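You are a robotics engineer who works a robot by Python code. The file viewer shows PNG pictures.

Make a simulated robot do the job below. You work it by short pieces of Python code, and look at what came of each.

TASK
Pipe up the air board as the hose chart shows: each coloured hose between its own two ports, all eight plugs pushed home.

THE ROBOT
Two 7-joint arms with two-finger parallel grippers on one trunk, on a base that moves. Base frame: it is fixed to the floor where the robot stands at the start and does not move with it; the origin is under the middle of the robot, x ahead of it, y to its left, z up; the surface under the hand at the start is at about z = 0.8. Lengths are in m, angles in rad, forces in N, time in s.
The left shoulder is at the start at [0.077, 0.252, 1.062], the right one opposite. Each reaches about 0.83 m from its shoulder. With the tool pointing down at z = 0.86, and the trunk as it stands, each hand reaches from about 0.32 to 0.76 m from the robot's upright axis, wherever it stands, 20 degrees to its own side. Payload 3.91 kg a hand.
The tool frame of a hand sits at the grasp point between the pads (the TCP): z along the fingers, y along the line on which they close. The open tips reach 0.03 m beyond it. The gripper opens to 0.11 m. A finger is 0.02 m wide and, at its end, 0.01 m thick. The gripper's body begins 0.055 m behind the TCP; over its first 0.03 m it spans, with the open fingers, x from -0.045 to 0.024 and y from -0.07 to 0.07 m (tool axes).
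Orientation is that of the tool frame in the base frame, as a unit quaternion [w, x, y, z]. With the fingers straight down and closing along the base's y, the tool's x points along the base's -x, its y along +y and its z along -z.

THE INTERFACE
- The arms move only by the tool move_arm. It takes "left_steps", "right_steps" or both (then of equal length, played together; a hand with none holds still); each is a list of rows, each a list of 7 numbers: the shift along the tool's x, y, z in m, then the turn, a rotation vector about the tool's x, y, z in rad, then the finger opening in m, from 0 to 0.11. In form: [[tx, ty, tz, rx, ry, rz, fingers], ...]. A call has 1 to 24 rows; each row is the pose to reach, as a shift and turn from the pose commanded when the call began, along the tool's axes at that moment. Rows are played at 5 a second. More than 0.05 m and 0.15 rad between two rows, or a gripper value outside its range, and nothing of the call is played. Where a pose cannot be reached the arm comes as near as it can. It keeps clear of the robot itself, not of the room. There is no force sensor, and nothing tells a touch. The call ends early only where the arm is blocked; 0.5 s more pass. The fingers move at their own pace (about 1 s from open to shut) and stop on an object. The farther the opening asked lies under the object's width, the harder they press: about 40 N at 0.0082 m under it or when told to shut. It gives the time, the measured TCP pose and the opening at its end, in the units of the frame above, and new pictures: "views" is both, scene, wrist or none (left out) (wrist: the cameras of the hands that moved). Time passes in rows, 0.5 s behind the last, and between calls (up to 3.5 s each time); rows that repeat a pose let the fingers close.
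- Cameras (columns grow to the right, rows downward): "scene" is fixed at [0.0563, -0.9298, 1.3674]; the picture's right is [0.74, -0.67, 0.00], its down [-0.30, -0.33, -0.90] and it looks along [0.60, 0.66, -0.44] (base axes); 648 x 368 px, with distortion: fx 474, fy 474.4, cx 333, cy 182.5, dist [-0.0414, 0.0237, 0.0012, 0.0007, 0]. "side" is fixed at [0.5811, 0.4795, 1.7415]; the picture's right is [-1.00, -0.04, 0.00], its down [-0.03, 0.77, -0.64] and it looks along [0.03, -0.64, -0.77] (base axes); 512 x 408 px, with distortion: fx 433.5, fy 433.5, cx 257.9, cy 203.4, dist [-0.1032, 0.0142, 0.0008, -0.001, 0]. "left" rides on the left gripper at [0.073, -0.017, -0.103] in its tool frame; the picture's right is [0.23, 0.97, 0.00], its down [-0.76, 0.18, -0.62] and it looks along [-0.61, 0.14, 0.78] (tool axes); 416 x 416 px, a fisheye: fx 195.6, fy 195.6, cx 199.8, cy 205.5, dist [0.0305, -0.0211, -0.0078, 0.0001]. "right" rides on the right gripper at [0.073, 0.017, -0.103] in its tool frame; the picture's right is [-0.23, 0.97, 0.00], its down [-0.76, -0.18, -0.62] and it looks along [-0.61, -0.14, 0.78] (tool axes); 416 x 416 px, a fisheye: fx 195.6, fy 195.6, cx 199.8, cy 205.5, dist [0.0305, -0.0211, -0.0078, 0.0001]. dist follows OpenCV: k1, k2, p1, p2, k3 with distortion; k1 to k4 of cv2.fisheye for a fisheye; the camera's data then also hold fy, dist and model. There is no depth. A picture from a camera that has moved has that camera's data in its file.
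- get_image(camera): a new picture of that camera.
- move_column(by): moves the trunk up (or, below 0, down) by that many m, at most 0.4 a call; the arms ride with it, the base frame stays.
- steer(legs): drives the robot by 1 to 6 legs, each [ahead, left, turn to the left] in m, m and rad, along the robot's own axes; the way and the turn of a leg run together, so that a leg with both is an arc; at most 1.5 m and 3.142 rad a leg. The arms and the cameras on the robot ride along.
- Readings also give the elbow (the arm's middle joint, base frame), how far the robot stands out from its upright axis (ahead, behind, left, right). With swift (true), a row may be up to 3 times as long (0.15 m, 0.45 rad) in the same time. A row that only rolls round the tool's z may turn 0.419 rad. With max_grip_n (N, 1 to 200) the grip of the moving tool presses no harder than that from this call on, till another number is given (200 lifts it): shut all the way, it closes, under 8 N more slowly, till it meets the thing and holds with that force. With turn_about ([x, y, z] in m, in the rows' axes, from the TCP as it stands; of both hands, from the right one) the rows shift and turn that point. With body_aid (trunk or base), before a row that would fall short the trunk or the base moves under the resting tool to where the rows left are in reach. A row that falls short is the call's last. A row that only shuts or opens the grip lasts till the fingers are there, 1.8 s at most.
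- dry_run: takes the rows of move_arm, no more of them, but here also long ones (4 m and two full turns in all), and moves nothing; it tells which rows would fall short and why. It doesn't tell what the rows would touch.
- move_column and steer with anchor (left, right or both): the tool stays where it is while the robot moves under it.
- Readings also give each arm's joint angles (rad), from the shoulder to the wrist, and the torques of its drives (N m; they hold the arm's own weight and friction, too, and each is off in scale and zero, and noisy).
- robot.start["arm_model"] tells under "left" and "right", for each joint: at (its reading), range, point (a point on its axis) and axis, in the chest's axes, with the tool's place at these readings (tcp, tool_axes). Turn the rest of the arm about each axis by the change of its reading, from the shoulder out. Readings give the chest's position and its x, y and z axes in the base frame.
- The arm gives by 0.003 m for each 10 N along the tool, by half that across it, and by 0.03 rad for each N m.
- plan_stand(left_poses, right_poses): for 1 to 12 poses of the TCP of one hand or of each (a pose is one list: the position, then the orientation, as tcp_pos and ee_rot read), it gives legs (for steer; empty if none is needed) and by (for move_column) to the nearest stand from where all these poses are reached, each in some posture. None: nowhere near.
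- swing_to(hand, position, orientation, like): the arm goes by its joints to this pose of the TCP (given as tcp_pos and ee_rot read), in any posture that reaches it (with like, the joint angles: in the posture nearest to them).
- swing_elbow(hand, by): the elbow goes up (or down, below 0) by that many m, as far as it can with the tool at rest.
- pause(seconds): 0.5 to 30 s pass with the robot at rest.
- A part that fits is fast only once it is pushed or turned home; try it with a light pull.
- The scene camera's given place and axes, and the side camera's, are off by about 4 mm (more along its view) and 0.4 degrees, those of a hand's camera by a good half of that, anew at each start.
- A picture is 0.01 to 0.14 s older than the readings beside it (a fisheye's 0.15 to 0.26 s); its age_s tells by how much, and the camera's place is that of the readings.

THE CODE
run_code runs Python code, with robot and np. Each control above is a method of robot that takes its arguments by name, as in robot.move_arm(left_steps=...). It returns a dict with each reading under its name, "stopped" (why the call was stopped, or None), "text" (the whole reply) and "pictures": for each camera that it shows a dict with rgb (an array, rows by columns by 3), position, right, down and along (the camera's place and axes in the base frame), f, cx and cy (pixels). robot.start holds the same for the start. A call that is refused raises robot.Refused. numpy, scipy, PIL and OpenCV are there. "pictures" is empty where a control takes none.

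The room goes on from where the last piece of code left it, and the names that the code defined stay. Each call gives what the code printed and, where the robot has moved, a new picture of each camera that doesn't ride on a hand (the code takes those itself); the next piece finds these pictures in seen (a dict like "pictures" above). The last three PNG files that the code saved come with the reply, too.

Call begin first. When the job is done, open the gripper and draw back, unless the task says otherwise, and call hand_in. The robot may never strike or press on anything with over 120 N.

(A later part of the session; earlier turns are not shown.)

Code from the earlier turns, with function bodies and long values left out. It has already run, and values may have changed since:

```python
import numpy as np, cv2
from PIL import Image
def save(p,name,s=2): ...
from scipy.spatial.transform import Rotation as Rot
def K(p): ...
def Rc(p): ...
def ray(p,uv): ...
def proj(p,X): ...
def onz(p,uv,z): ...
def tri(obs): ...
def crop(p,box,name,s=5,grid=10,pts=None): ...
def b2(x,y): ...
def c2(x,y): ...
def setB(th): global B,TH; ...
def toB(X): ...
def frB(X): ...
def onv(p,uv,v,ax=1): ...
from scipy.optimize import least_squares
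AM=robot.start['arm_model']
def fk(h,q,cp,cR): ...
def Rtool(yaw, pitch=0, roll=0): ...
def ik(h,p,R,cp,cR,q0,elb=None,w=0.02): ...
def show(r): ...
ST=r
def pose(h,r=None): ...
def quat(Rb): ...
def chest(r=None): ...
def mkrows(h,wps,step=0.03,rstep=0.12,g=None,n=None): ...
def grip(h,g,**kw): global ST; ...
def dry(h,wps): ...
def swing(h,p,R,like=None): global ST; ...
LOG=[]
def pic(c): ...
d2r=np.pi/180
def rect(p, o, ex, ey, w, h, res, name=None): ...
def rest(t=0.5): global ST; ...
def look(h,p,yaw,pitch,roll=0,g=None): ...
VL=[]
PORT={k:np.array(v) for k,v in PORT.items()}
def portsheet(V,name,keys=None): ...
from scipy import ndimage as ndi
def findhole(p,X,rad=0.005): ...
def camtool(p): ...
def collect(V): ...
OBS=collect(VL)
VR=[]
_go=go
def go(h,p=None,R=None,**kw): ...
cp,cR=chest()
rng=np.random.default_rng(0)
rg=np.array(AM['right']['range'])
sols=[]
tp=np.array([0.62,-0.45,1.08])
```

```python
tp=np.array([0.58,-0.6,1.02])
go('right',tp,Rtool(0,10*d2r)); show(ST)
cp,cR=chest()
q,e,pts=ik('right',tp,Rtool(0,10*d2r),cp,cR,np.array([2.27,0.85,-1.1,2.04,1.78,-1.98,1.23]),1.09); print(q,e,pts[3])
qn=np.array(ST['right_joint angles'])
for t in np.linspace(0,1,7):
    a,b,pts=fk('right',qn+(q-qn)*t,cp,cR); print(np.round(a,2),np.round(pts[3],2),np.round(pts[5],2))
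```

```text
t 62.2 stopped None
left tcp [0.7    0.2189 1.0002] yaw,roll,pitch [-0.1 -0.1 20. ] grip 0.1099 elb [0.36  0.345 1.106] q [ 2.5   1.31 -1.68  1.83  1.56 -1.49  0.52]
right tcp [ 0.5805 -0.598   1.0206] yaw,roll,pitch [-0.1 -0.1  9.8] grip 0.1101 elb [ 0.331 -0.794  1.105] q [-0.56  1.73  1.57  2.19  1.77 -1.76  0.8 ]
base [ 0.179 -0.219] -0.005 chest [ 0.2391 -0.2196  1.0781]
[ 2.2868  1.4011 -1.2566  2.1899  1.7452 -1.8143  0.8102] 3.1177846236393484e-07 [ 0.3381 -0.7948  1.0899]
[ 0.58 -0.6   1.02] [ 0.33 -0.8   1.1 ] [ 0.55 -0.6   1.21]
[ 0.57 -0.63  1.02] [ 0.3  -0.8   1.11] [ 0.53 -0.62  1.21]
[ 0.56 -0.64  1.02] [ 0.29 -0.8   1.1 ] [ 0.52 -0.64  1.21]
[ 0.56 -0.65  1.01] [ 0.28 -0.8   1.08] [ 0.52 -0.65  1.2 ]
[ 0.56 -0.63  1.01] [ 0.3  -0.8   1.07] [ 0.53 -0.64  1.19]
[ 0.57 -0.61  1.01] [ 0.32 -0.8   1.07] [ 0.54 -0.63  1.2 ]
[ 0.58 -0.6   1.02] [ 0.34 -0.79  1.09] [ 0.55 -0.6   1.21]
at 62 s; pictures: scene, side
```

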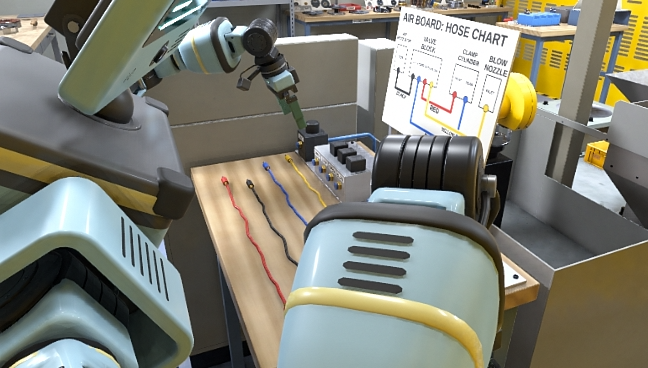

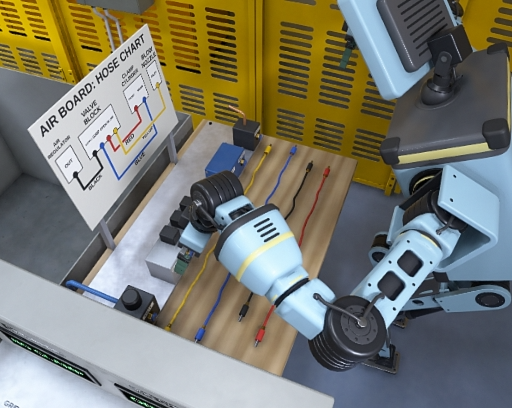

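```python
swing('right',tp,Rtool(0,10*d2r),q); show(ST)
ok=go('right',(0.66,-0.33,0.98),Rtool(0,20*d2r)); show(ST)
VR=[]
if ok:
  for a in [((0.70,-0.29,0.895),0,25),((0.685,-0.25,0.91),-35,25),((0.70,-0.22,0.91),0,15,15),((0.685,-0.25,0.91),35,35),((0.70,-0.15,0.885),0,42),((0.70,-0.13,0.90),0,20,-15),((0.685,-0.12,0.91),-30,25),((0.685,-0.08,0.91),35,25)]:
    VR.append(look('right',*a))
  portsheet(VR,'a.png')
```

```text
t 68.6 stopped None
left tcp [0.7   0.219 1.   ] yaw,roll,pitch [-0.1 -0.1 20. ] grip 0.1099 elb [0.361 0.342 1.108] q [ 2.58  1.31 -1.75  1.83  1.58 -1.48  0.52]
right tcp [ 0.5804 -0.5993  1.0194] yaw,roll,pitch [-0.1 -0.1 10. ] grip 0.1101 elb [ 0.339 -0.794  1.089] q [-0.84  1.74  1.89  2.19  1.75 -1.83  0.81]
base [ 0.179 -0.219] -0.005 chest [ 0.2392 -0.2179  1.074 ]
t 71.1 stopped None
left tcp [0.7001 0.2188 1.0003] yaw,roll,pitch [-0.1 -0.1 20. ] grip 0.1099 elb [0.364 0.348 1.104] q [ 2.58  1.31 -1.74  1.83  1.58 -1.49  0.52]
right tcp [ 0.6588 -0.3306  0.9807] yaw,roll,pitch [ 0.1 -0.  19.9] grip 0.1101 elb [ 0.539 -0.636  1.134] q [-0.75  2.54  1.61  2.07  1.5  -1.6   1.47]
base [ 0.179 -0.219] -0.005 chest [ 0.2404 -0.2186  1.0702]
SHORT right [ 0.6658 -0.3247  0.9674] (0.7, -0.29, 0.895) ['right hand out of reach, approached as far as the arm can: row 1 (row 1: joint 2 at its end (1 is at the shoulder); short by 0.009 m and 0.0 rad)', "right joints allow a turn about the tool's z of: [1.396, -4.363]"]
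right [ 0.6657 -0.3246  0.9675] elb [ 0.542 -0.63   1.129] [-0.77  2.56  1.58  2.06  1.44 -1.57  1.49]
SHORT right [ 0.6668 -0.3252  0.9664] (0.685, -0.25, 0.91) ['right hand out of reach, approached as far as the arm can: row 1 (row 1: joint 2 at its end (1 is at the shoulder); short by 0.016 m and 0.087 rad)', "right joints allow a turn about the tool's z of: [1.396, -4.363]"]
right [ 0.6667 -0.325   0.9665] elb [ 0.542 -0.63   1.129] [-0.77  2.56  1.58  2.06  1.44 -1.57  1.5 ]
SHORT right [ 0.6675 -0.3252  0.9659] (0.7, -0.22, 0.91) ['right hand out of reach, approached as far as the arm can: row 1 (row 1: joint 2 at its end (1 is at the shoulder); short by 0.024 m and 0.052 rad)', "right joints allow a turn about the tool's z of: [1.396, -4.363]"]
right [ 0.6679 -0.3252  0.9664] elb [ 0.547 -0.629  1.122] [-0.81  2.56  1.6   2.06  1.43 -1.58  1.49]
SHORT right [ 0.6727 -0.3155  0.9569] (0.685, -0.25, 0.91) ['right hand out of reach, approached as far as the arm can: row 2 (row 2: joint 2 at its end (1 is at the shoulder); short by 0.018 m and 0.122 rad)', "right joints allow a turn about the tool's z of: [1.571, -4.363]"]
right [ 0.6726 -0.3154  0.9572] elb [ 0.545 -0.631  1.119] [-0.83  2.56  1.59  2.08  1.37 -1.52  1.42]
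SHORT right [ 0.6726 -0.3153  0.9572] (0.7, -0.15, 0.885) ['right hand out of reach, approached as far as the arm can: row 1 (row 1: joint 2 at its end (1 is at the shoulder); short by 0.026 m and 0.052 rad)', "right joints allow a turn about the tool's z of: [1.571, -4.363]"]
right [ 0.6727 -0.3154  0.9572] elb [ 0.546 -0.629  1.117] [-0.82  2.56  1.59  2.08  1.37 -1.52  1.43]
SHORT right [ 0.6727 -0.3153  0.9572] (0.7, -0.13, 0.9) ['right hand out of reach, approached as far as the arm can: row 1 (row 1: joint 2 at its end (1 is at the shoulder); short by 0.028 m and 0.035 rad)', "right joints allow a turn about the tool's z of: [1.571, -4.363]"]
right [ 0.6726 -0.3153  0.9572] elb [ 0.546 -0.629  1.117] [-0.82  2.56  1.59  2.08  1.37 -1.52  1.43]
SHORT right [ 0.6726 -0.3153  0.9572] (0.685, -0.12, 0.91) ['right hand out of reach, approached as far as the arm can: row 1 (row 1: joint 2 at its end (1 is at the shoulder); short by 0.029 m and 0.087 rad)', "right joints allow a turn about the tool's z of: [1.571, -4.363]"]
right [ 0.6726 -0.3153  0.9572] elb [ 0.546 -0.629  1.117] [-0.82  2.56  1.59  2.08  1.37 -1.52  1.43]
SHORT right [ 0.6726 -0.3153  0.9572] (0.685, -0.08, 0.91) ['right hand out of reach, approached as far as the arm can: row 1 (row 1: joint 2 at its end (1 is at the shoulder); short by 0.026 m and 0.052 rad)', "right joints allow a turn about the tool's z of: [1.571, -4.363]"]
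right [ 0.6726 -0.3153  0.9572] elb [ 0.546 -0.629  1.117] [-0.82  2.56  1.59  2.08  1.37 -1.52  1.43]
at 79 s; pictures: scene, side, a.png
```

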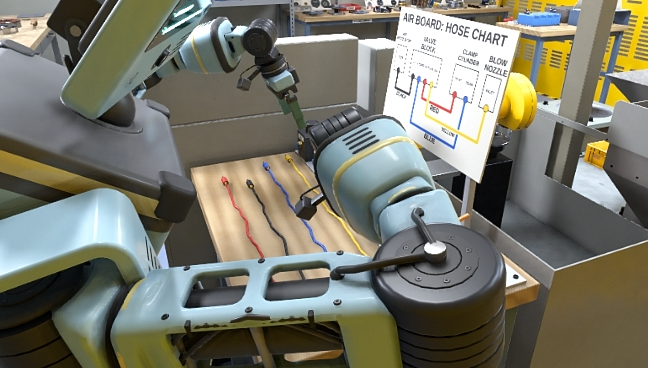

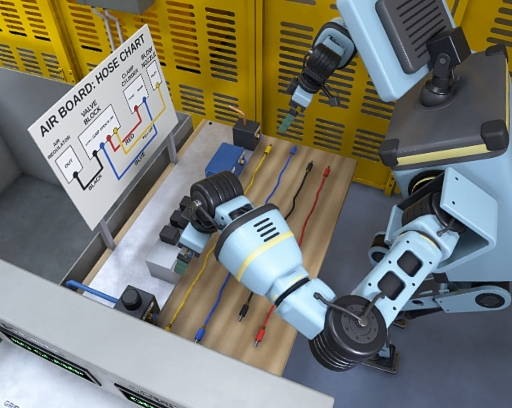

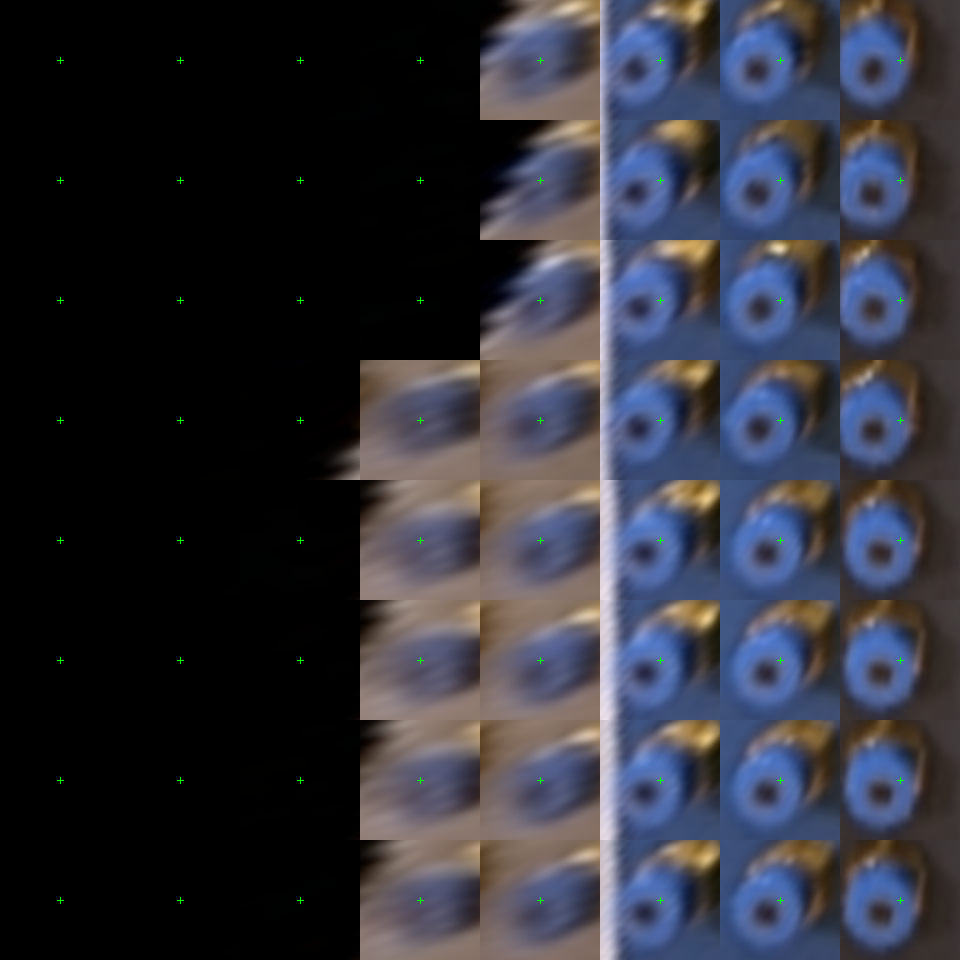

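```python
def extra(r=None): return [l for l in (r or ST)['text'].split('\n') if not l.startswith(('left_','right_','chest','robot x','stands','trunk','time'))]
dry('right',[(np.array([0.70,-0.15,0.885]),Rtool(0,25*d2r))])
go('right',(0.58,-0.56,1.03),Rtool(0,15*d2r)); show(ST)
cp,cR=chest()
tp=np.array([0.64,-0.45,1.03])
q,e,pts=ik('right',tp,Rtool(0,15*d2r),cp,cR,np.array([2.27,0.85,-1.1,2.04,1.78,-1.98,1.23]),1.13); print(q,e,pts[3])
qn=np.array(ST['right_joint angles'])
for t in np.linspace(0,1,7):
    a,b,pts=fk('right',qn+(q-qn)*t,cp,cR); print(np.round(a,2),np.round(pts[3],2),np.round(pts[5],2))
swing('right',tp,Rtool(0,15*d2r),q); show(ST); print(extra())
```

```text
right hand would fall short: row 1, 2, 3 (row 1: joint 2 at its end (1 is at the shoulder); short by 0.061 m and 0.035 rad; another posture of the arm reaches the last pose; with body_aid the robot looks for a place from which the rows are in reach)
t 81.4 stopped None
left tcp [0.6992 0.2197 1.0011] yaw,roll,pitch [-0.1 -0.1 20. ] grip 0.1099 elb [0.362 0.346 1.11 ] q [ 2.56  1.31 -1.74  1.83  1.57 -1.48  0.52]
right tcp [ 0.58   -0.5605  1.0282] yaw,roll,pitch [ 0.5  0.2 15.3] grip 0.1101 elb [ 0.352 -0.791  1.102] q [-0.7   1.79  1.77  2.28  1.74 -1.74  0.94]
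base [ 0.179 -0.219] -0.005 chest [ 0.2394 -0.2191  1.0757]
[ 2.4046  0.9335 -1.3997  2.118   1.6721 -1.7215  1.1932] 1.7430670215573869e-07 [ 0.4687 -0.721   1.1299]
[ 0.58 -0.56  1.03] [ 0.35 -0.79  1.1 ] [ 0.53 -0.56  1.21]
[ 0.57 -0.62  1.03] [ 0.3 -0.8  1.1] [ 0.52 -0.61  1.21]
[ 0.56 -0.64  1.01] [ 0.28 -0.8   1.06] [ 0.51 -0.65  1.19]
[ 0.58 -0.61  0.99] [ 0.3  -0.8   1.01] [ 0.53 -0.66  1.17]
[ 0.61 -0.55  0.99] [ 0.37 -0.78  1.  ] [ 0.57 -0.61  1.16]
[ 0.63 -0.48  1.  ] [ 0.43 -0.75  1.04] [ 0.59 -0.53  1.18]
[ 0.64 -0.45  1.03] [ 0.47 -0.72  1.13] [ 0.59 -0.45  1.21]
t 88.6 stopped None
left tcp [0.6991 0.2198 1.0014] yaw,roll,pitch [-0.1 -0.1 20. ] grip 0.1099 elb [0.363 0.347 1.106] q [ 2.6   1.31 -1.77  1.83  1.58 -1.48  0.52]
right tcp [ 0.6398 -0.4499  1.0314] yaw,roll,pitch [-0.2  0.1 15.1] grip 0.1101 elb [ 0.475 -0.722  1.123] q [ 2.37  0.93 -1.34  2.12  1.66 -1.76  1.2 ]
base [ 0.179 -0.219] -0.005 chest [ 0.24   -0.2185  1.0726]
[]
at 89 s; pictures: scene, side
```

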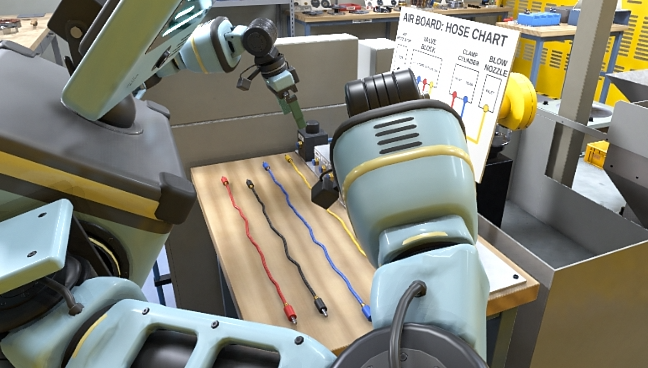

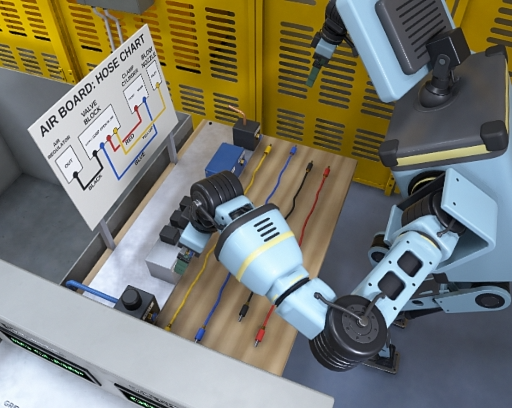

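```python
def look(h,p,yaw,pitch,roll=0,g=None):
    ok=go(h,p,Rtool(yaw*d2r,pitch*d2r,roll*d2r),g=g)
    if not ok: raise RuntimeError('short')
    rest()
    print(h,np.round(pose(h)[0],4),'elb',np.round(toB(ST[h+'_elbow']),3),np.round(ST[h+'_joint angles'],2))
    return pic(h)
ok=go('right',(0.66,-0.33,0.98),Rtool(0,20*d2r))
VR=[]
for a in [((0.70,-0.29,0.895),0,25),((0.685,-0.25,0.91),-35,25),((0.70,-0.22,0.91),0,15,15),((0.685,-0.25,0.91),35,35),((0.70,-0.15,0.885),0,42),((0.70,-0.13,0.90),0,20,-15),((0.685,-0.12,0.91),-20,25),((0.685,-0.08,0.91),35,25)]:
    VR.append(look('right',*a))
portsheet(VR,'a.png')
```

```text
right [ 0.6995 -0.2895  0.894 ] elb [ 0.57  -0.595  1.07 ] [ 2.16  0.47 -1.59  1.97  1.15 -1.53  1.51]
right [ 0.6846 -0.2512  0.9107] elb [ 0.589 -0.513  1.096] [ 2.24  0.22 -1.63  1.78  1.3  -1.76  2.14]
right [ 0.7015 -0.2203  0.9123] elb [ 0.575 -0.566  1.065] [ 2.13  0.38 -1.5   1.8   1.36 -1.35  1.48]
right [ 0.6841 -0.25    0.9088] elb [ 0.555 -0.616  1.074] [ 2.17  0.55 -1.61  2.09  1.07 -1.19  1.03]
right [ 0.701  -0.1505  0.885 ] elb [ 0.591 -0.459  1.05 ] [ 2.09  0.05 -1.65  1.77  0.78 -1.62  1.74]
right [ 0.6986 -0.1305  0.8998] elb [ 0.578 -0.386  1.068] [ 2.14 -0.16 -1.55  1.33  1.19 -1.81  1.39]
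right [ 0.6857 -0.1184  0.9118] elb [ 0.585 -0.399  1.056] [ 2.11 -0.13 -1.49  1.45  1.12 -1.8   1.86]
right [ 0.6842 -0.0812  0.9075] elb [ 0.589 -0.434  1.055] [ 2.1  -0.02 -1.48  1.55  1.18 -1.4   0.97]
at 107 s; pictures: scene, side, a.png
```

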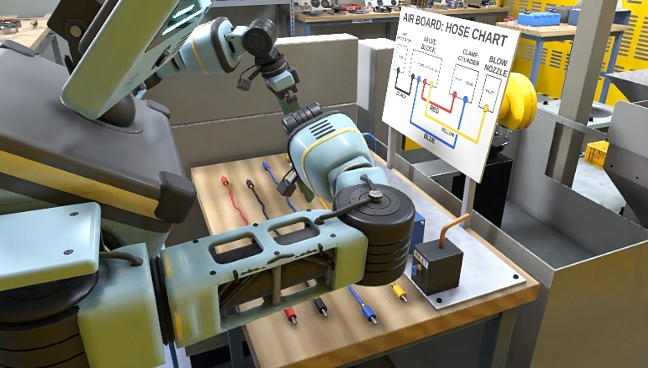

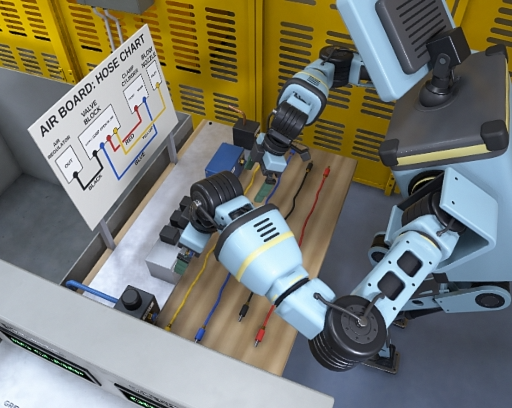

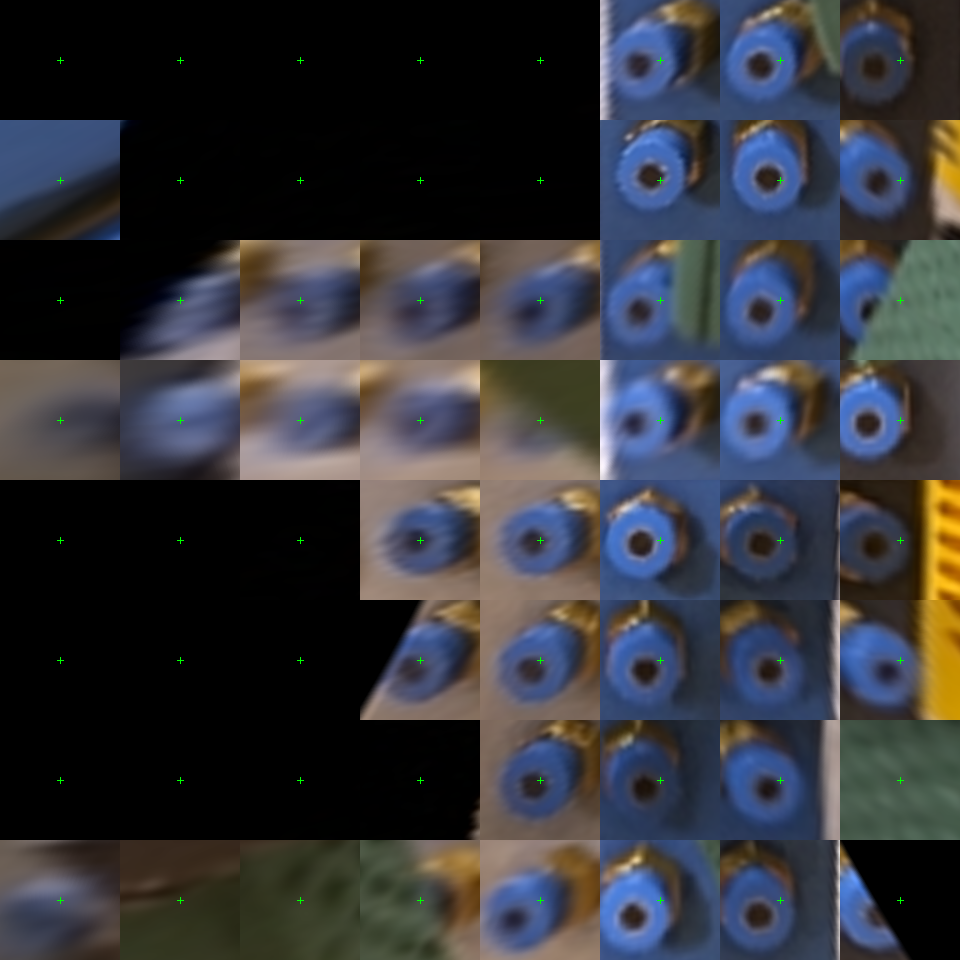

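```python
PORT['FRONT']+= [0,0.003,0]; PORT['REAR']+=[0,0.004,0]; PORT['INLET']+=[0,0.006,0]
GM={}
for h in ('left','right'):
    V=[p for p in LOG if p['cam']==h]
    t=np.array([camtool(p)[0] for p in V]); Rs=Rot.from_matrix([camtool(p)[1] for p in V]); Rm=Rs.mean()
    GM[h]=(t.mean(0),Rm.as_matrix()); print(h,t.mean(0),t.std(0),(Rm.inv()*Rs).as_rotvec().std(0))
def toolpose(p):
    t,Rm=GM[p['cam']]; Rcb=B.T@Rc(p).T
    R2=Rot.from_matrix(Rcb@Rm.T); R=Rot.from_matrix([p['tR'],R2.as_matrix()]).mean().as_matrix()
    return 0.5*(p['tp']+toB(p['position'])-R@t),R
def withpose(p,c,Rb):
    q=dict(p); q['position']=frB(c); M=B@Rb; q['right'],q['down'],q['along']=M.T; return q
MT={h:GM[h] for h in GM}
def cal(p,mt=None,d=None):
    tp,tR=p.get('_tp') or toolpose(p); p['_tp']=(tp,tR); t,Rm=mt or MT[p['cam']]
    if d is not None: tp=tp+d[:3]; tR=Rot.from_rotvec(d[3:]).as_matrix()@tR
    q=withpose(p,tp+tR@t,tR@Rm); q['tp'],q['tR']=tp,tR; return q
def BA(OBS):
    ids=sorted({o[0] for o in OBS}); ks=list(PORT)
    def unpack(x):
        mt={h:(GM[h][0]+x[6*i:6*i+3],GM[h][1]@Rot.from_rotvec(x[6*i+3:6*i+6]).as_matrix()) for i,h in enumerate(('left','right'))}
        return mt,x[12:36].reshape(8,3),x[36:39],x[39:].reshape(-1,6)
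    def f(x,det=False):
        mt,Pp,ln,D=unpack(x); cams={i:cal(LOG[i],mt[LOG[i]['cam']],D[j]) for j,i in enumerate(ids)}
        r=np.array([proj(cams[i],frB(Pp[ks.index(k)]))-uv for i,k,uv in OBS])
        if det: return r
        return np.concatenate([r.ravel()/0.2,(D/[.0004,.0004,.0004,.0012,.0012,.0012]).ravel(),x[:12]/([.0025]*3+[.005]*3+[.0025]*3+[.005]*3),(Pp[:,0]-ln[0]-ln[1]*Pp[:,1])/0.0003,(Pp[:,2]-ln[2])/0.0003])
    x0=np.r_[np.zeros(12),np.array([PORT[k] for k in ks]).ravel(),0.756,0,0.85,np.zeros(6*len(ids))]
    s=least_squares(f,x0,x_scale=0.001,loss='soft_l1',f_scale=2)
    mt,Pp,ln,D=unpack(s.x); sd=np.sqrt(np.diag(np.linalg.inv(s.jac.T@s.jac)))
    r=f(s.x,True); print('rms',r.std(),'max',np.abs(r).max(),'D',D.std(0),'line',ln,sd[36:39])
    print('mount',s.x[:12],'\nsd',sd[:12])
    for k,X in zip(ks,Pp): print(k,X)
    return mt,dict(zip(ks,Pp)),ln,dict(zip(ids,D))
OBS=collect(VL+VR); print(len(OBS),[sum(o[1]==k for o in OBS) for k in PORT])
MT,PORT2,ln,DD=BA(OBS)
```

```text
left [ 0.0726 -0.0172 -0.103 ] [0.0009 0.0009 0.0012] [0.0011 0.0014 0.0013]
right [ 0.0736  0.0178 -0.1027] [0.001  0.0007 0.0009] [0.0016 0.0013 0.0016]
50 [3, 7, 7, 6, 5, 9, 10, 3]
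rms 0.05778596402693199 max 0.18249155045657517 D [0.0002 0.0003 0.0002 0.0002 0.0002 0.0002] line [0.7547 0.0034 0.8509] [0.0003 0.0014 0.0007]
mount [ 0.0027  0.0019 -0.0028 -0.003  -0.0048  0.0034  0.0006 -0.0022 -0.0032
 -0.003  -0.0001 -0.0005] 
sd [0.0006 0.0005 0.0007 0.0022 0.0018 0.001  0.0007 0.0008 0.0008 0.003
 0.0029 0.0018]
OUT [0.7559 0.3471 0.8509]
SUPPLY [0.7554 0.2169 0.851 ]
GRIP [0.7553 0.1668 0.8509]
OPEN [0.7551 0.1166 0.8508]
BLOW [0.7549 0.0667 0.8507]
FRONT [ 0.7544 -0.0979  0.8508]
REAR [ 0.7541 -0.1679  0.851 ]
INLET [ 0.7537 -0.2875  0.8511]
at 107 s; pictures: none, as the robot has not moved
```

```python
PORT=PORT2
def top(p,c,w=0.08,h=None,res=0.0002,grid=0.01):
    h=h or w
    im=rect(p,c,(0,-1,0),(-1,0,0),w,h,res).copy()
    if grid:
        for v in np.arange(np.ceil((c[1]-w/2)/grid),np.floor((c[1]+w/2)/grid)+1)*grid:
            x=int((c[1]+w/2-v)/res); cv2.line(im,(x,0),(x,10),(255,0,255),1); cv2.putText(im,'%d'%round(v*1000),(x-14,22),0,0.36,(255,0,255),1)
        for u in np.arange(np.ceil((c[0]-h/2)/grid),np.floor((c[0]+h/2)/grid)+1)*grid:
            y=int((c[0]+h/2-u)/res); cv2.line(im,(0,y),(10,y),(255,0,255),1); cv2.putText(im,'%d'%round(u*1000),(12,y+4),0,0.36,(255,0,255),1)
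    return im
def sheet(ims,name,cols=None):
    cols=cols or len(ims); H=max(i.shape[0] for i in ims); W=max(i.shape[1] for i in ims)
    rows=(len(ims)+cols-1)//cols; out=np.zeros((rows*H,cols*W,3),np.uint8)
    for n,i in enumerate(ims): out[n//cols*H:n//cols*H+i.shape[0],n%cols*W:n%cols*W+i.shape[1]]=i
    Image.fromarray(out).save(name)
go('right',(0.66,-0.2,0.93),Rtool(-20*d2r,15*d2r))
w1=cal(look('right',(0.64,-0.28,0.87),0,5))
w2=cal(look('right',(0.62,-0.30,0.87),-85,10))
w3=cal(look('right',(0.59,-0.26,0.87),-90,20))
sheet([top(w,c,0.08,0.05) for c in [(0.589,-0.26,0.809),(0.657,-0.31,0.809),(0.731,-0.285,0.809),(0.535,-0.26,0.809)] for w in (w1,w2,w3)],'a.png',3)
save(w3,'b.png',2.5)
```

```text
right [ 0.6408 -0.2803  0.8695] elb [ 0.572 -0.583  1.043] [ 2.07  0.43 -1.51  1.93  1.44 -1.62  1.49]
right [ 0.6207 -0.3     0.8697] elb [ 0.575 -0.575  1.053] [ 2.1   0.4  -1.55  1.93  1.52 -1.76  3.01]
right [ 0.5903 -0.2594  0.8693] elb [ 0.53  -0.423  1.252] [ 2.79 -0.08 -2.28  1.85  2.16 -1.14  3.02]
at 117 s; pictures: scene, side, a.png, b.png
```

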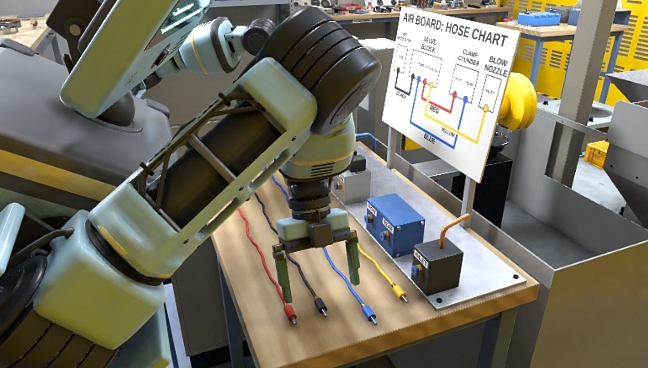

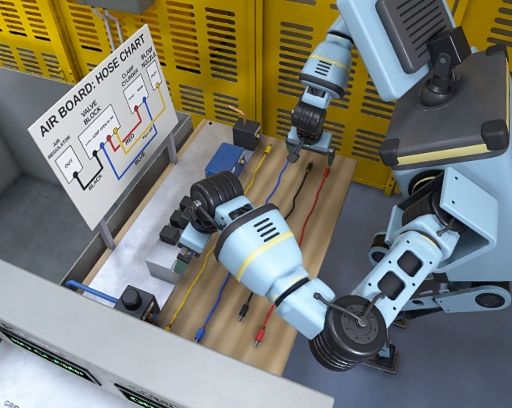

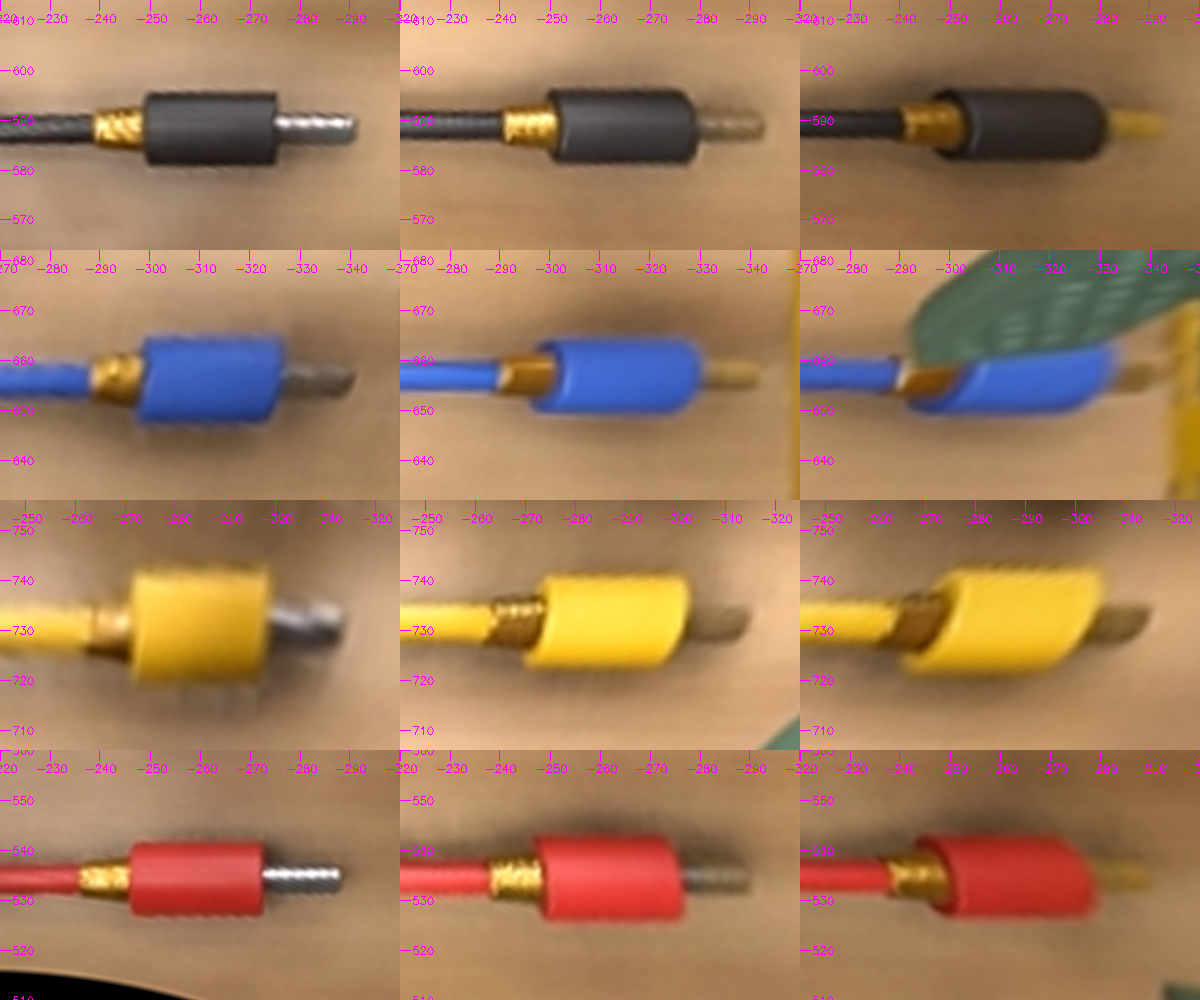

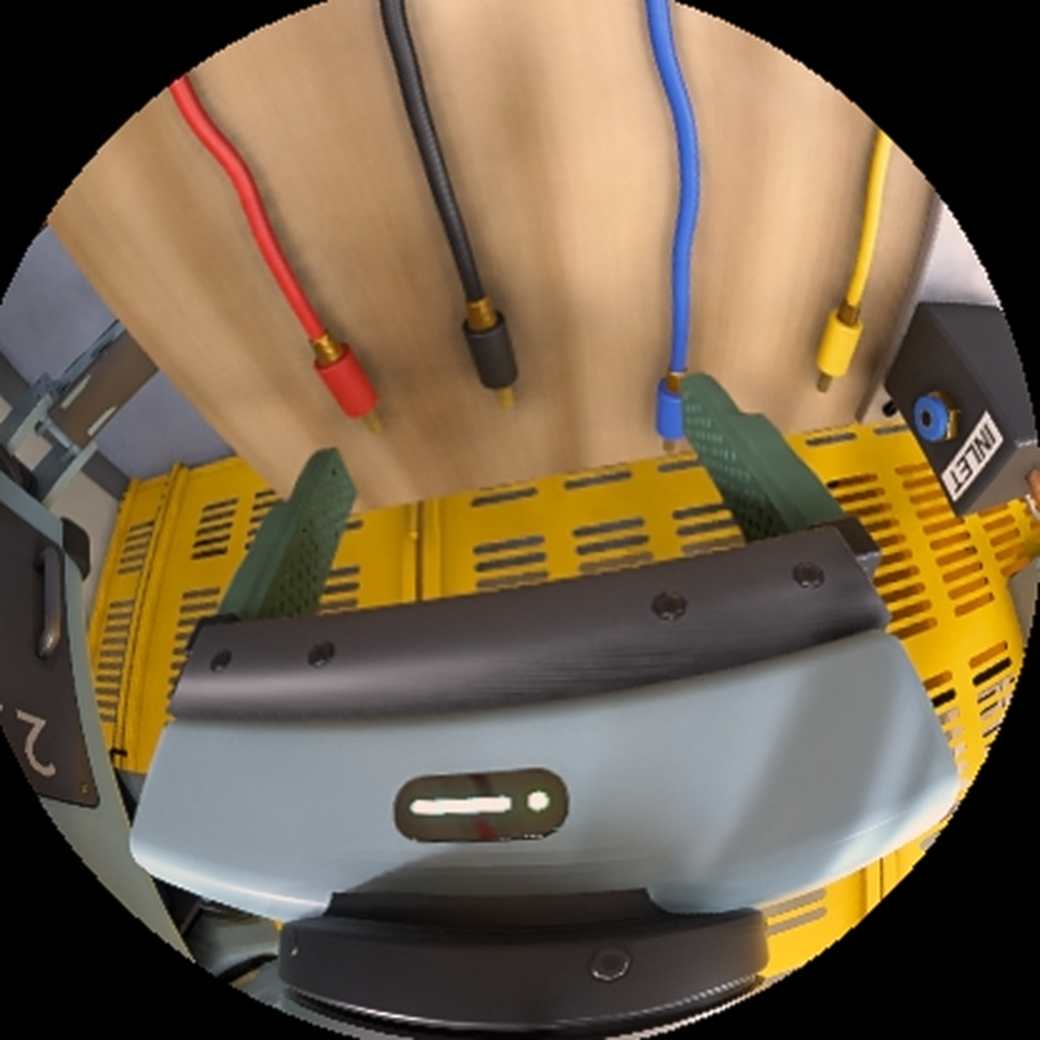

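```python
from scipy.optimize import minimize
RB,LB,LS,RS=0.007,0.026,0.016,0.0025
def adir(yaw,el=0): return np.array([np.cos(yaw)*np.cos(el),np.sin(yaw)*np.cos(el),np.sin(el)])
def circ(c,a,r,n=36):
    e1=np.cross(a,[0,0,1.]); e1/=np.linalg.norm(e1); e2=np.cross(a,e1); t=np.arange(n)*2*np.pi/n
    return c+r*(np.cos(t)[:,None]*e1+np.sin(t)[:,None]*e2)
def hull(p,c,a,s0,s1,r):
    uv=proj(p,frB(np.vstack([circ(c+a*s0,a,r),circ(c+a*s1,a,r)]))).astype(np.float32)
    return cv2.convexHull(uv).reshape(-1,2).astype(float)
def chroma(p,col):
    im=p['rgb'].astype(float); r,g,b=im[...,0],im[...,1],im[...,2]
    return {'red':r-1.6*g,'blue':b-0.8*r,'yellow':0.5*(r+g)-1.5*b,'black':-(r*.6+g*.4)}[col]
def resamp(H,n=160):
    H=np.vstack([H,H[:1]]); s=np.r_[0,np.cumsum(np.linalg.norm(np.diff(H,axis=0),axis=1))]
    t=(np.arange(n)+.5)*s[-1]/n; Pn=np.c_[np.interp(t,s,H[:,0]),np.interp(t,s,H[:,1])]
    T=np.roll(Pn,-1,0)-np.roll(Pn,1,0); T/=np.linalg.norm(T,axis=1)[:,None]; N=np.c_[T[:,1],-T[:,0]]
    N*=np.sign(((Pn-Pn.mean(0))*N).sum()); return Pn,N
def fitplug(V,col,c0,yaw0,z=None,search=0.006):
    Cs=[chroma(p,col) for p in V]
    def sc(x,d=0.9):
        c=np.array([x[0],x[1],x[3] if z is None else z*1000])/1000; a=adir(x[2]/30); s=0
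        for p,C in zip(V,Cs):
            Pn,N=resamp(hull(p,c,a,-LB/2,LB/2,RB))
            f=lambda Q: ndi.map_coordinates(C,[Q[:,1],Q[:,0]],order=1,mode='nearest')
            s+=(f(Pn-N*d)-f(Pn+N*d)).mean()
        return -s/len(V)
    x0=np.array([c0[0]*1000,c0[1]*1000,yaw0*30,c0[2]*1000])[:4 if z is None else 3]
    g=np.arange(-search,search+1e-9,0.002)*1000
    x0=min((x0+np.r_[a,b,np.zeros(len(x0)-2)] for a in g for b in g),key=lambda x:sc(x,2.5))
    for d in (2,0.9):
        s=minimize(sc,x0,args=(d,),method='Nelder-Mead',options={'initial_simplex':np.vstack([x0,x0+np.eye(len(x0))*1.5]),'xatol':0.03,'fatol':0.01}); x0=s.x
    return np.array([x0[0],x0[1],x0[3] if z is None else z*1000])/1000,x0[2]/30,-s.fun
for col,c0,V in [('black',(0.589,-0.262,0.809),[w1,w2,w3]),('red',(0.5345,-0.26,0.809),[w1,w2,w3]),('blue',(0.657,-0.312,0.809),[w1,w2]),('yellow',(0.731,-0.285,0.809),[w1,w2,w3]+[cal(VR[0],d=DD[VR[0]['id']])])]:
    c,y,s=fitplug(V,col,c0,-np.pi/2); print(col,c,np.degrees(y),s)
for col,c0,V in [('yellow',(0.73,0.355,0.809),VL[7:]),('blue',(0.655,0.33,0.809),VL[7:])]:
    V=[cal(p,d=DD.get(p['id'])) for p in V]
    c,y,s=fitplug(V,col,c0,np.pi/2,search=0.012); print(col,'L',c,np.degrees(y),s)
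go('right',(0.60,-0.36,0.98),Rtool(-45*d2r,10*d2r))
go('right',(0.62,-0.42,1.05),Rtool(-30*d2r,10*d2r)); show(ST)
cp,cR=chest(); tp=np.array([0.62,-0.42,1.02])
q,e,pts=ik('right',tp,Rtool(-30*d2r,15*d2r),cp,cR,np.array([2.27,0.85,-1.1,2.04,-1.4,1.7,-1.4]),1.13); print(q,e,pts[3])
qn=np.array(ST['right_joint angles'])
for t in np.linspace(0,1,7):
    a,b,pts=fk('right',qn+(q-qn)*t,cp,cR); print(np.round(a,2),np.round(pts[3],2),np.round(pts[5],2))
```

```text
black [ 0.5884 -0.2624  0.8084] -89.98924676659652 46.245216050344105
red [ 0.5343 -0.2598  0.809 ] -90.13236742668629 65.6635517626017
blue [ 0.6568 -0.3124  0.8078] -89.92869343524086 69.21567042531305
yellow [ 0.7307 -0.2846  0.8097] -89.6083048585929 54.777542315981556
yellow L [0.7344 0.3595 0.8065] 89.78594139584864 36.43900109457546
blue L [0.6587 0.3331 0.8076] 90.36316927228182 46.50169729604628
t 120.4 stopped None
left tcp [0.7003 0.219  0.9998] yaw,roll,pitch [-0.1 -0.1 20. ] grip 0.1099 elb [0.359 0.347 1.107] q [ 2.57  1.31 -1.73  1.83  1.57 -1.49  0.52]
right tcp [ 0.6206 -0.4217  1.05  ] yaw,roll,pitch [-30.3   0.1   9.6] grip 0.1101 elb [ 0.471 -0.689  1.198] q [ 2.71  0.8  -1.69  2.05  1.9  -1.68  1.76]
base [ 0.179 -0.219] -0.005 chest [ 0.239  -0.219   1.0753]
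[ 2.3675  0.7876 -1.3711  2.1491 -1.4799  1.8663 -1.2667] 7.723359447903186e-08 [ 0.5033 -0.686   1.13  ]
[ 0.62 -0.42  1.05] [ 0.47 -0.69  1.2 ] [ 0.59 -0.41  1.24]
[ 0.72 -0.34  1.11] [ 0.48 -0.69  1.19] [ 0.59 -0.4   1.23]
[ 0.71 -0.26  1.21] [ 0.48 -0.69  1.18] [ 0.59 -0.4   1.23]
[ 0.61 -0.21  1.24] [ 0.49 -0.69  1.17] [ 0.58 -0.4   1.22]
[ 0.53 -0.22  1.16] [ 0.5  -0.69  1.15] [ 0.58 -0.4   1.21]
[ 0.54 -0.3   1.05] [ 0.5  -0.69  1.14] [ 0.58 -0.4   1.21]
[ 0.62 -0.42  1.02] [ 0.5  -0.69  1.13] [ 0.58 -0.4   1.2 ]
at 120 s; pictures: scene, side
```

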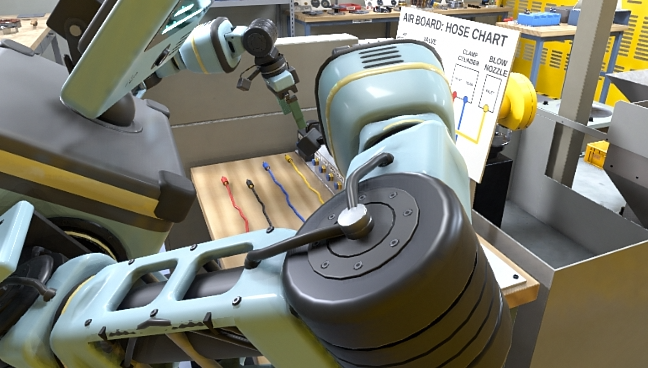

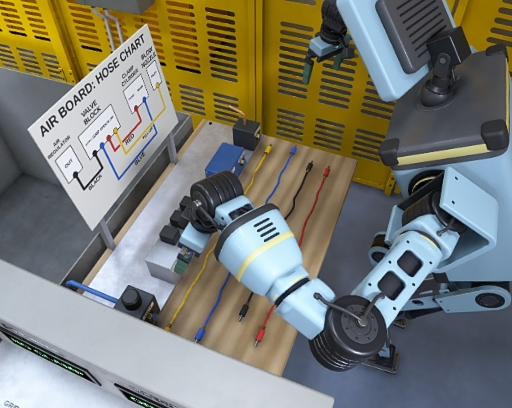

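```python
swing('right',tp,Rtool(-30*d2r,15*d2r),q); show(ST); print(extra())
```

```text
t 127.3 stopped None
left tcp [0.7003 0.219  1.    ] yaw,roll,pitch [-0.1 -0.1 20. ] grip 0.1099 elb [0.363 0.346 1.108] q [ 2.57  1.31 -1.73  1.83  1.57 -1.49  0.52]
right tcp [ 0.6194 -0.4212  1.0191] yaw,roll,pitch [-29.9   0.2  15.2] grip 0.1101 elb [ 0.489 -0.689  1.158] q [ 2.52  0.8  -1.53  2.15 -1.43  1.76 -1.28]
base [ 0.179 -0.219] -0.005 chest [ 0.2409 -0.219   1.0738]
[]
at 127 s; pictures: scene, side
```

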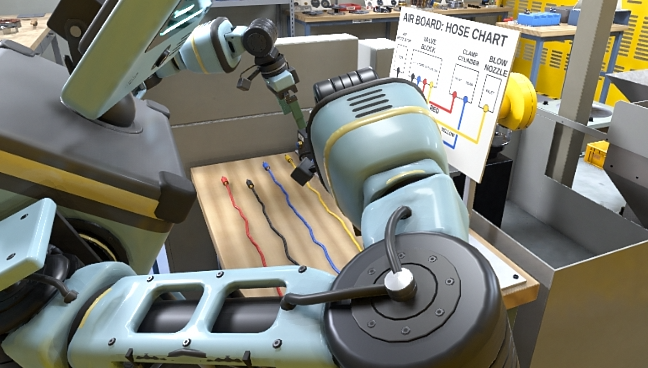

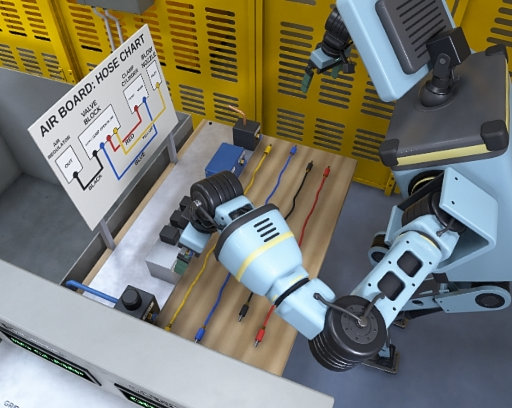

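```python
def toolrect(p,o,ex,ey,w,h,res=0.0002,grid=0.01):
    im=rect(p,p['tp']+p['tR']@np.array(o),p['tR']@np.array(ex,float),p['tR']@np.array(ey,float),w,h,res).copy()
    ox=np.dot(o,ex); oy=np.dot(o,ey)
    for a in np.arange(np.ceil((ox-w/2)/grid),np.floor((ox+w/2)/grid)+1)*grid:
        x=int((a-ox+w/2)/res); cv2.putText(im,'%d'%round(a*1000),(x-8,12),0,0.36,(255,0,255),1)
        for b in np.arange(np.ceil((oy-h/2)/grid),np.floor((oy+h/2)/grid)+1)*grid:
            y=int((b-oy+h/2)/res); cv2.drawMarker(im,(x,y),(255,0,255),cv2.MARKER_CROSS,5,1); cv2.putText(im,'%d'%round(b*1000),(0,y+4),0,0.36,(255,0,255),1)
    return im
wl=cal(VL[3])
sheet([toolrect(w2,(0,-0.055,-0.005),(1,0,0),(0,0,1),0.06,0.1),toolrect(w2,(0.01,0.06,-0.005),(0,1,0),(0,0,1),0.06,0.1),toolrect(wl,(0,0.055,-0.005),(1,0,0),(0,0,1),0.06,0.1),toolrect(wl,(0.01,0.06,-0.005),(0,1,0),(0,0,1),0.06,0.1)],'a.png')
```

```text
at 127 s; pictures: a.png
```

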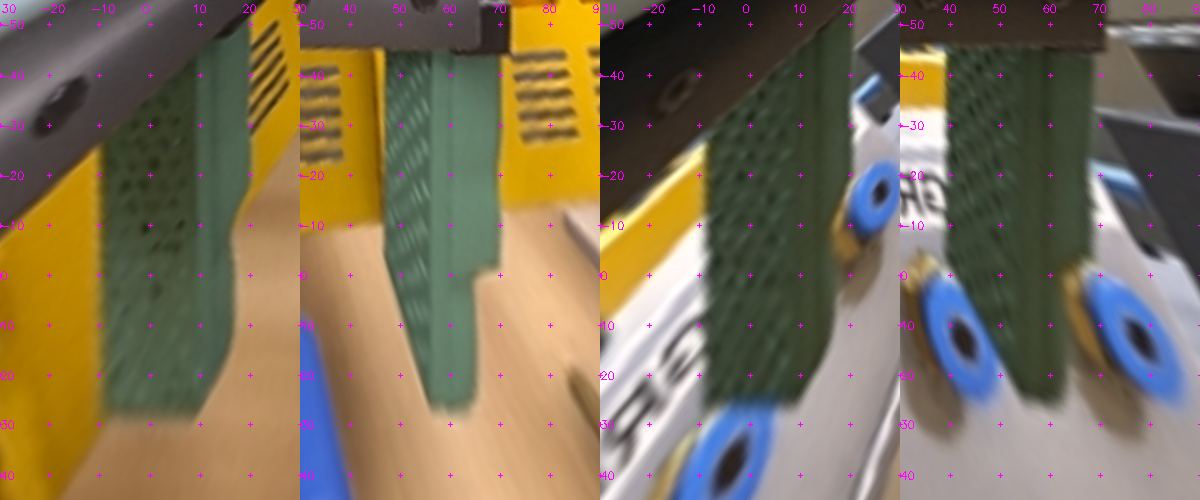

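```python
def avgpic(V):
    p=dict(V[0]); p['rgb']=np.mean([v['rgb'] for v in V],0).astype(np.uint8); return cal(p)
aL=avgpic([p for p in LOG if p['cam']=='left' and 'tp' in p]); aR=avgpic([p for p in LOG if p['cam']=='right'])
ims=[]
for a in (aL,aR):
    for s in (-1,1):
        ims+= [toolrect(a,(0,s*0.055,0.015),(1,0,0),(0,0,1),0.04,0.05,0.000125,0.005),toolrect(a,(0.01,s*0.058,0.015),(0,1,0),(0,0,1),0.04,0.05,0.000125,0.005)]
sheet(ims,'a.png',4)
```

```text
at 127 s; pictures: a.png
```

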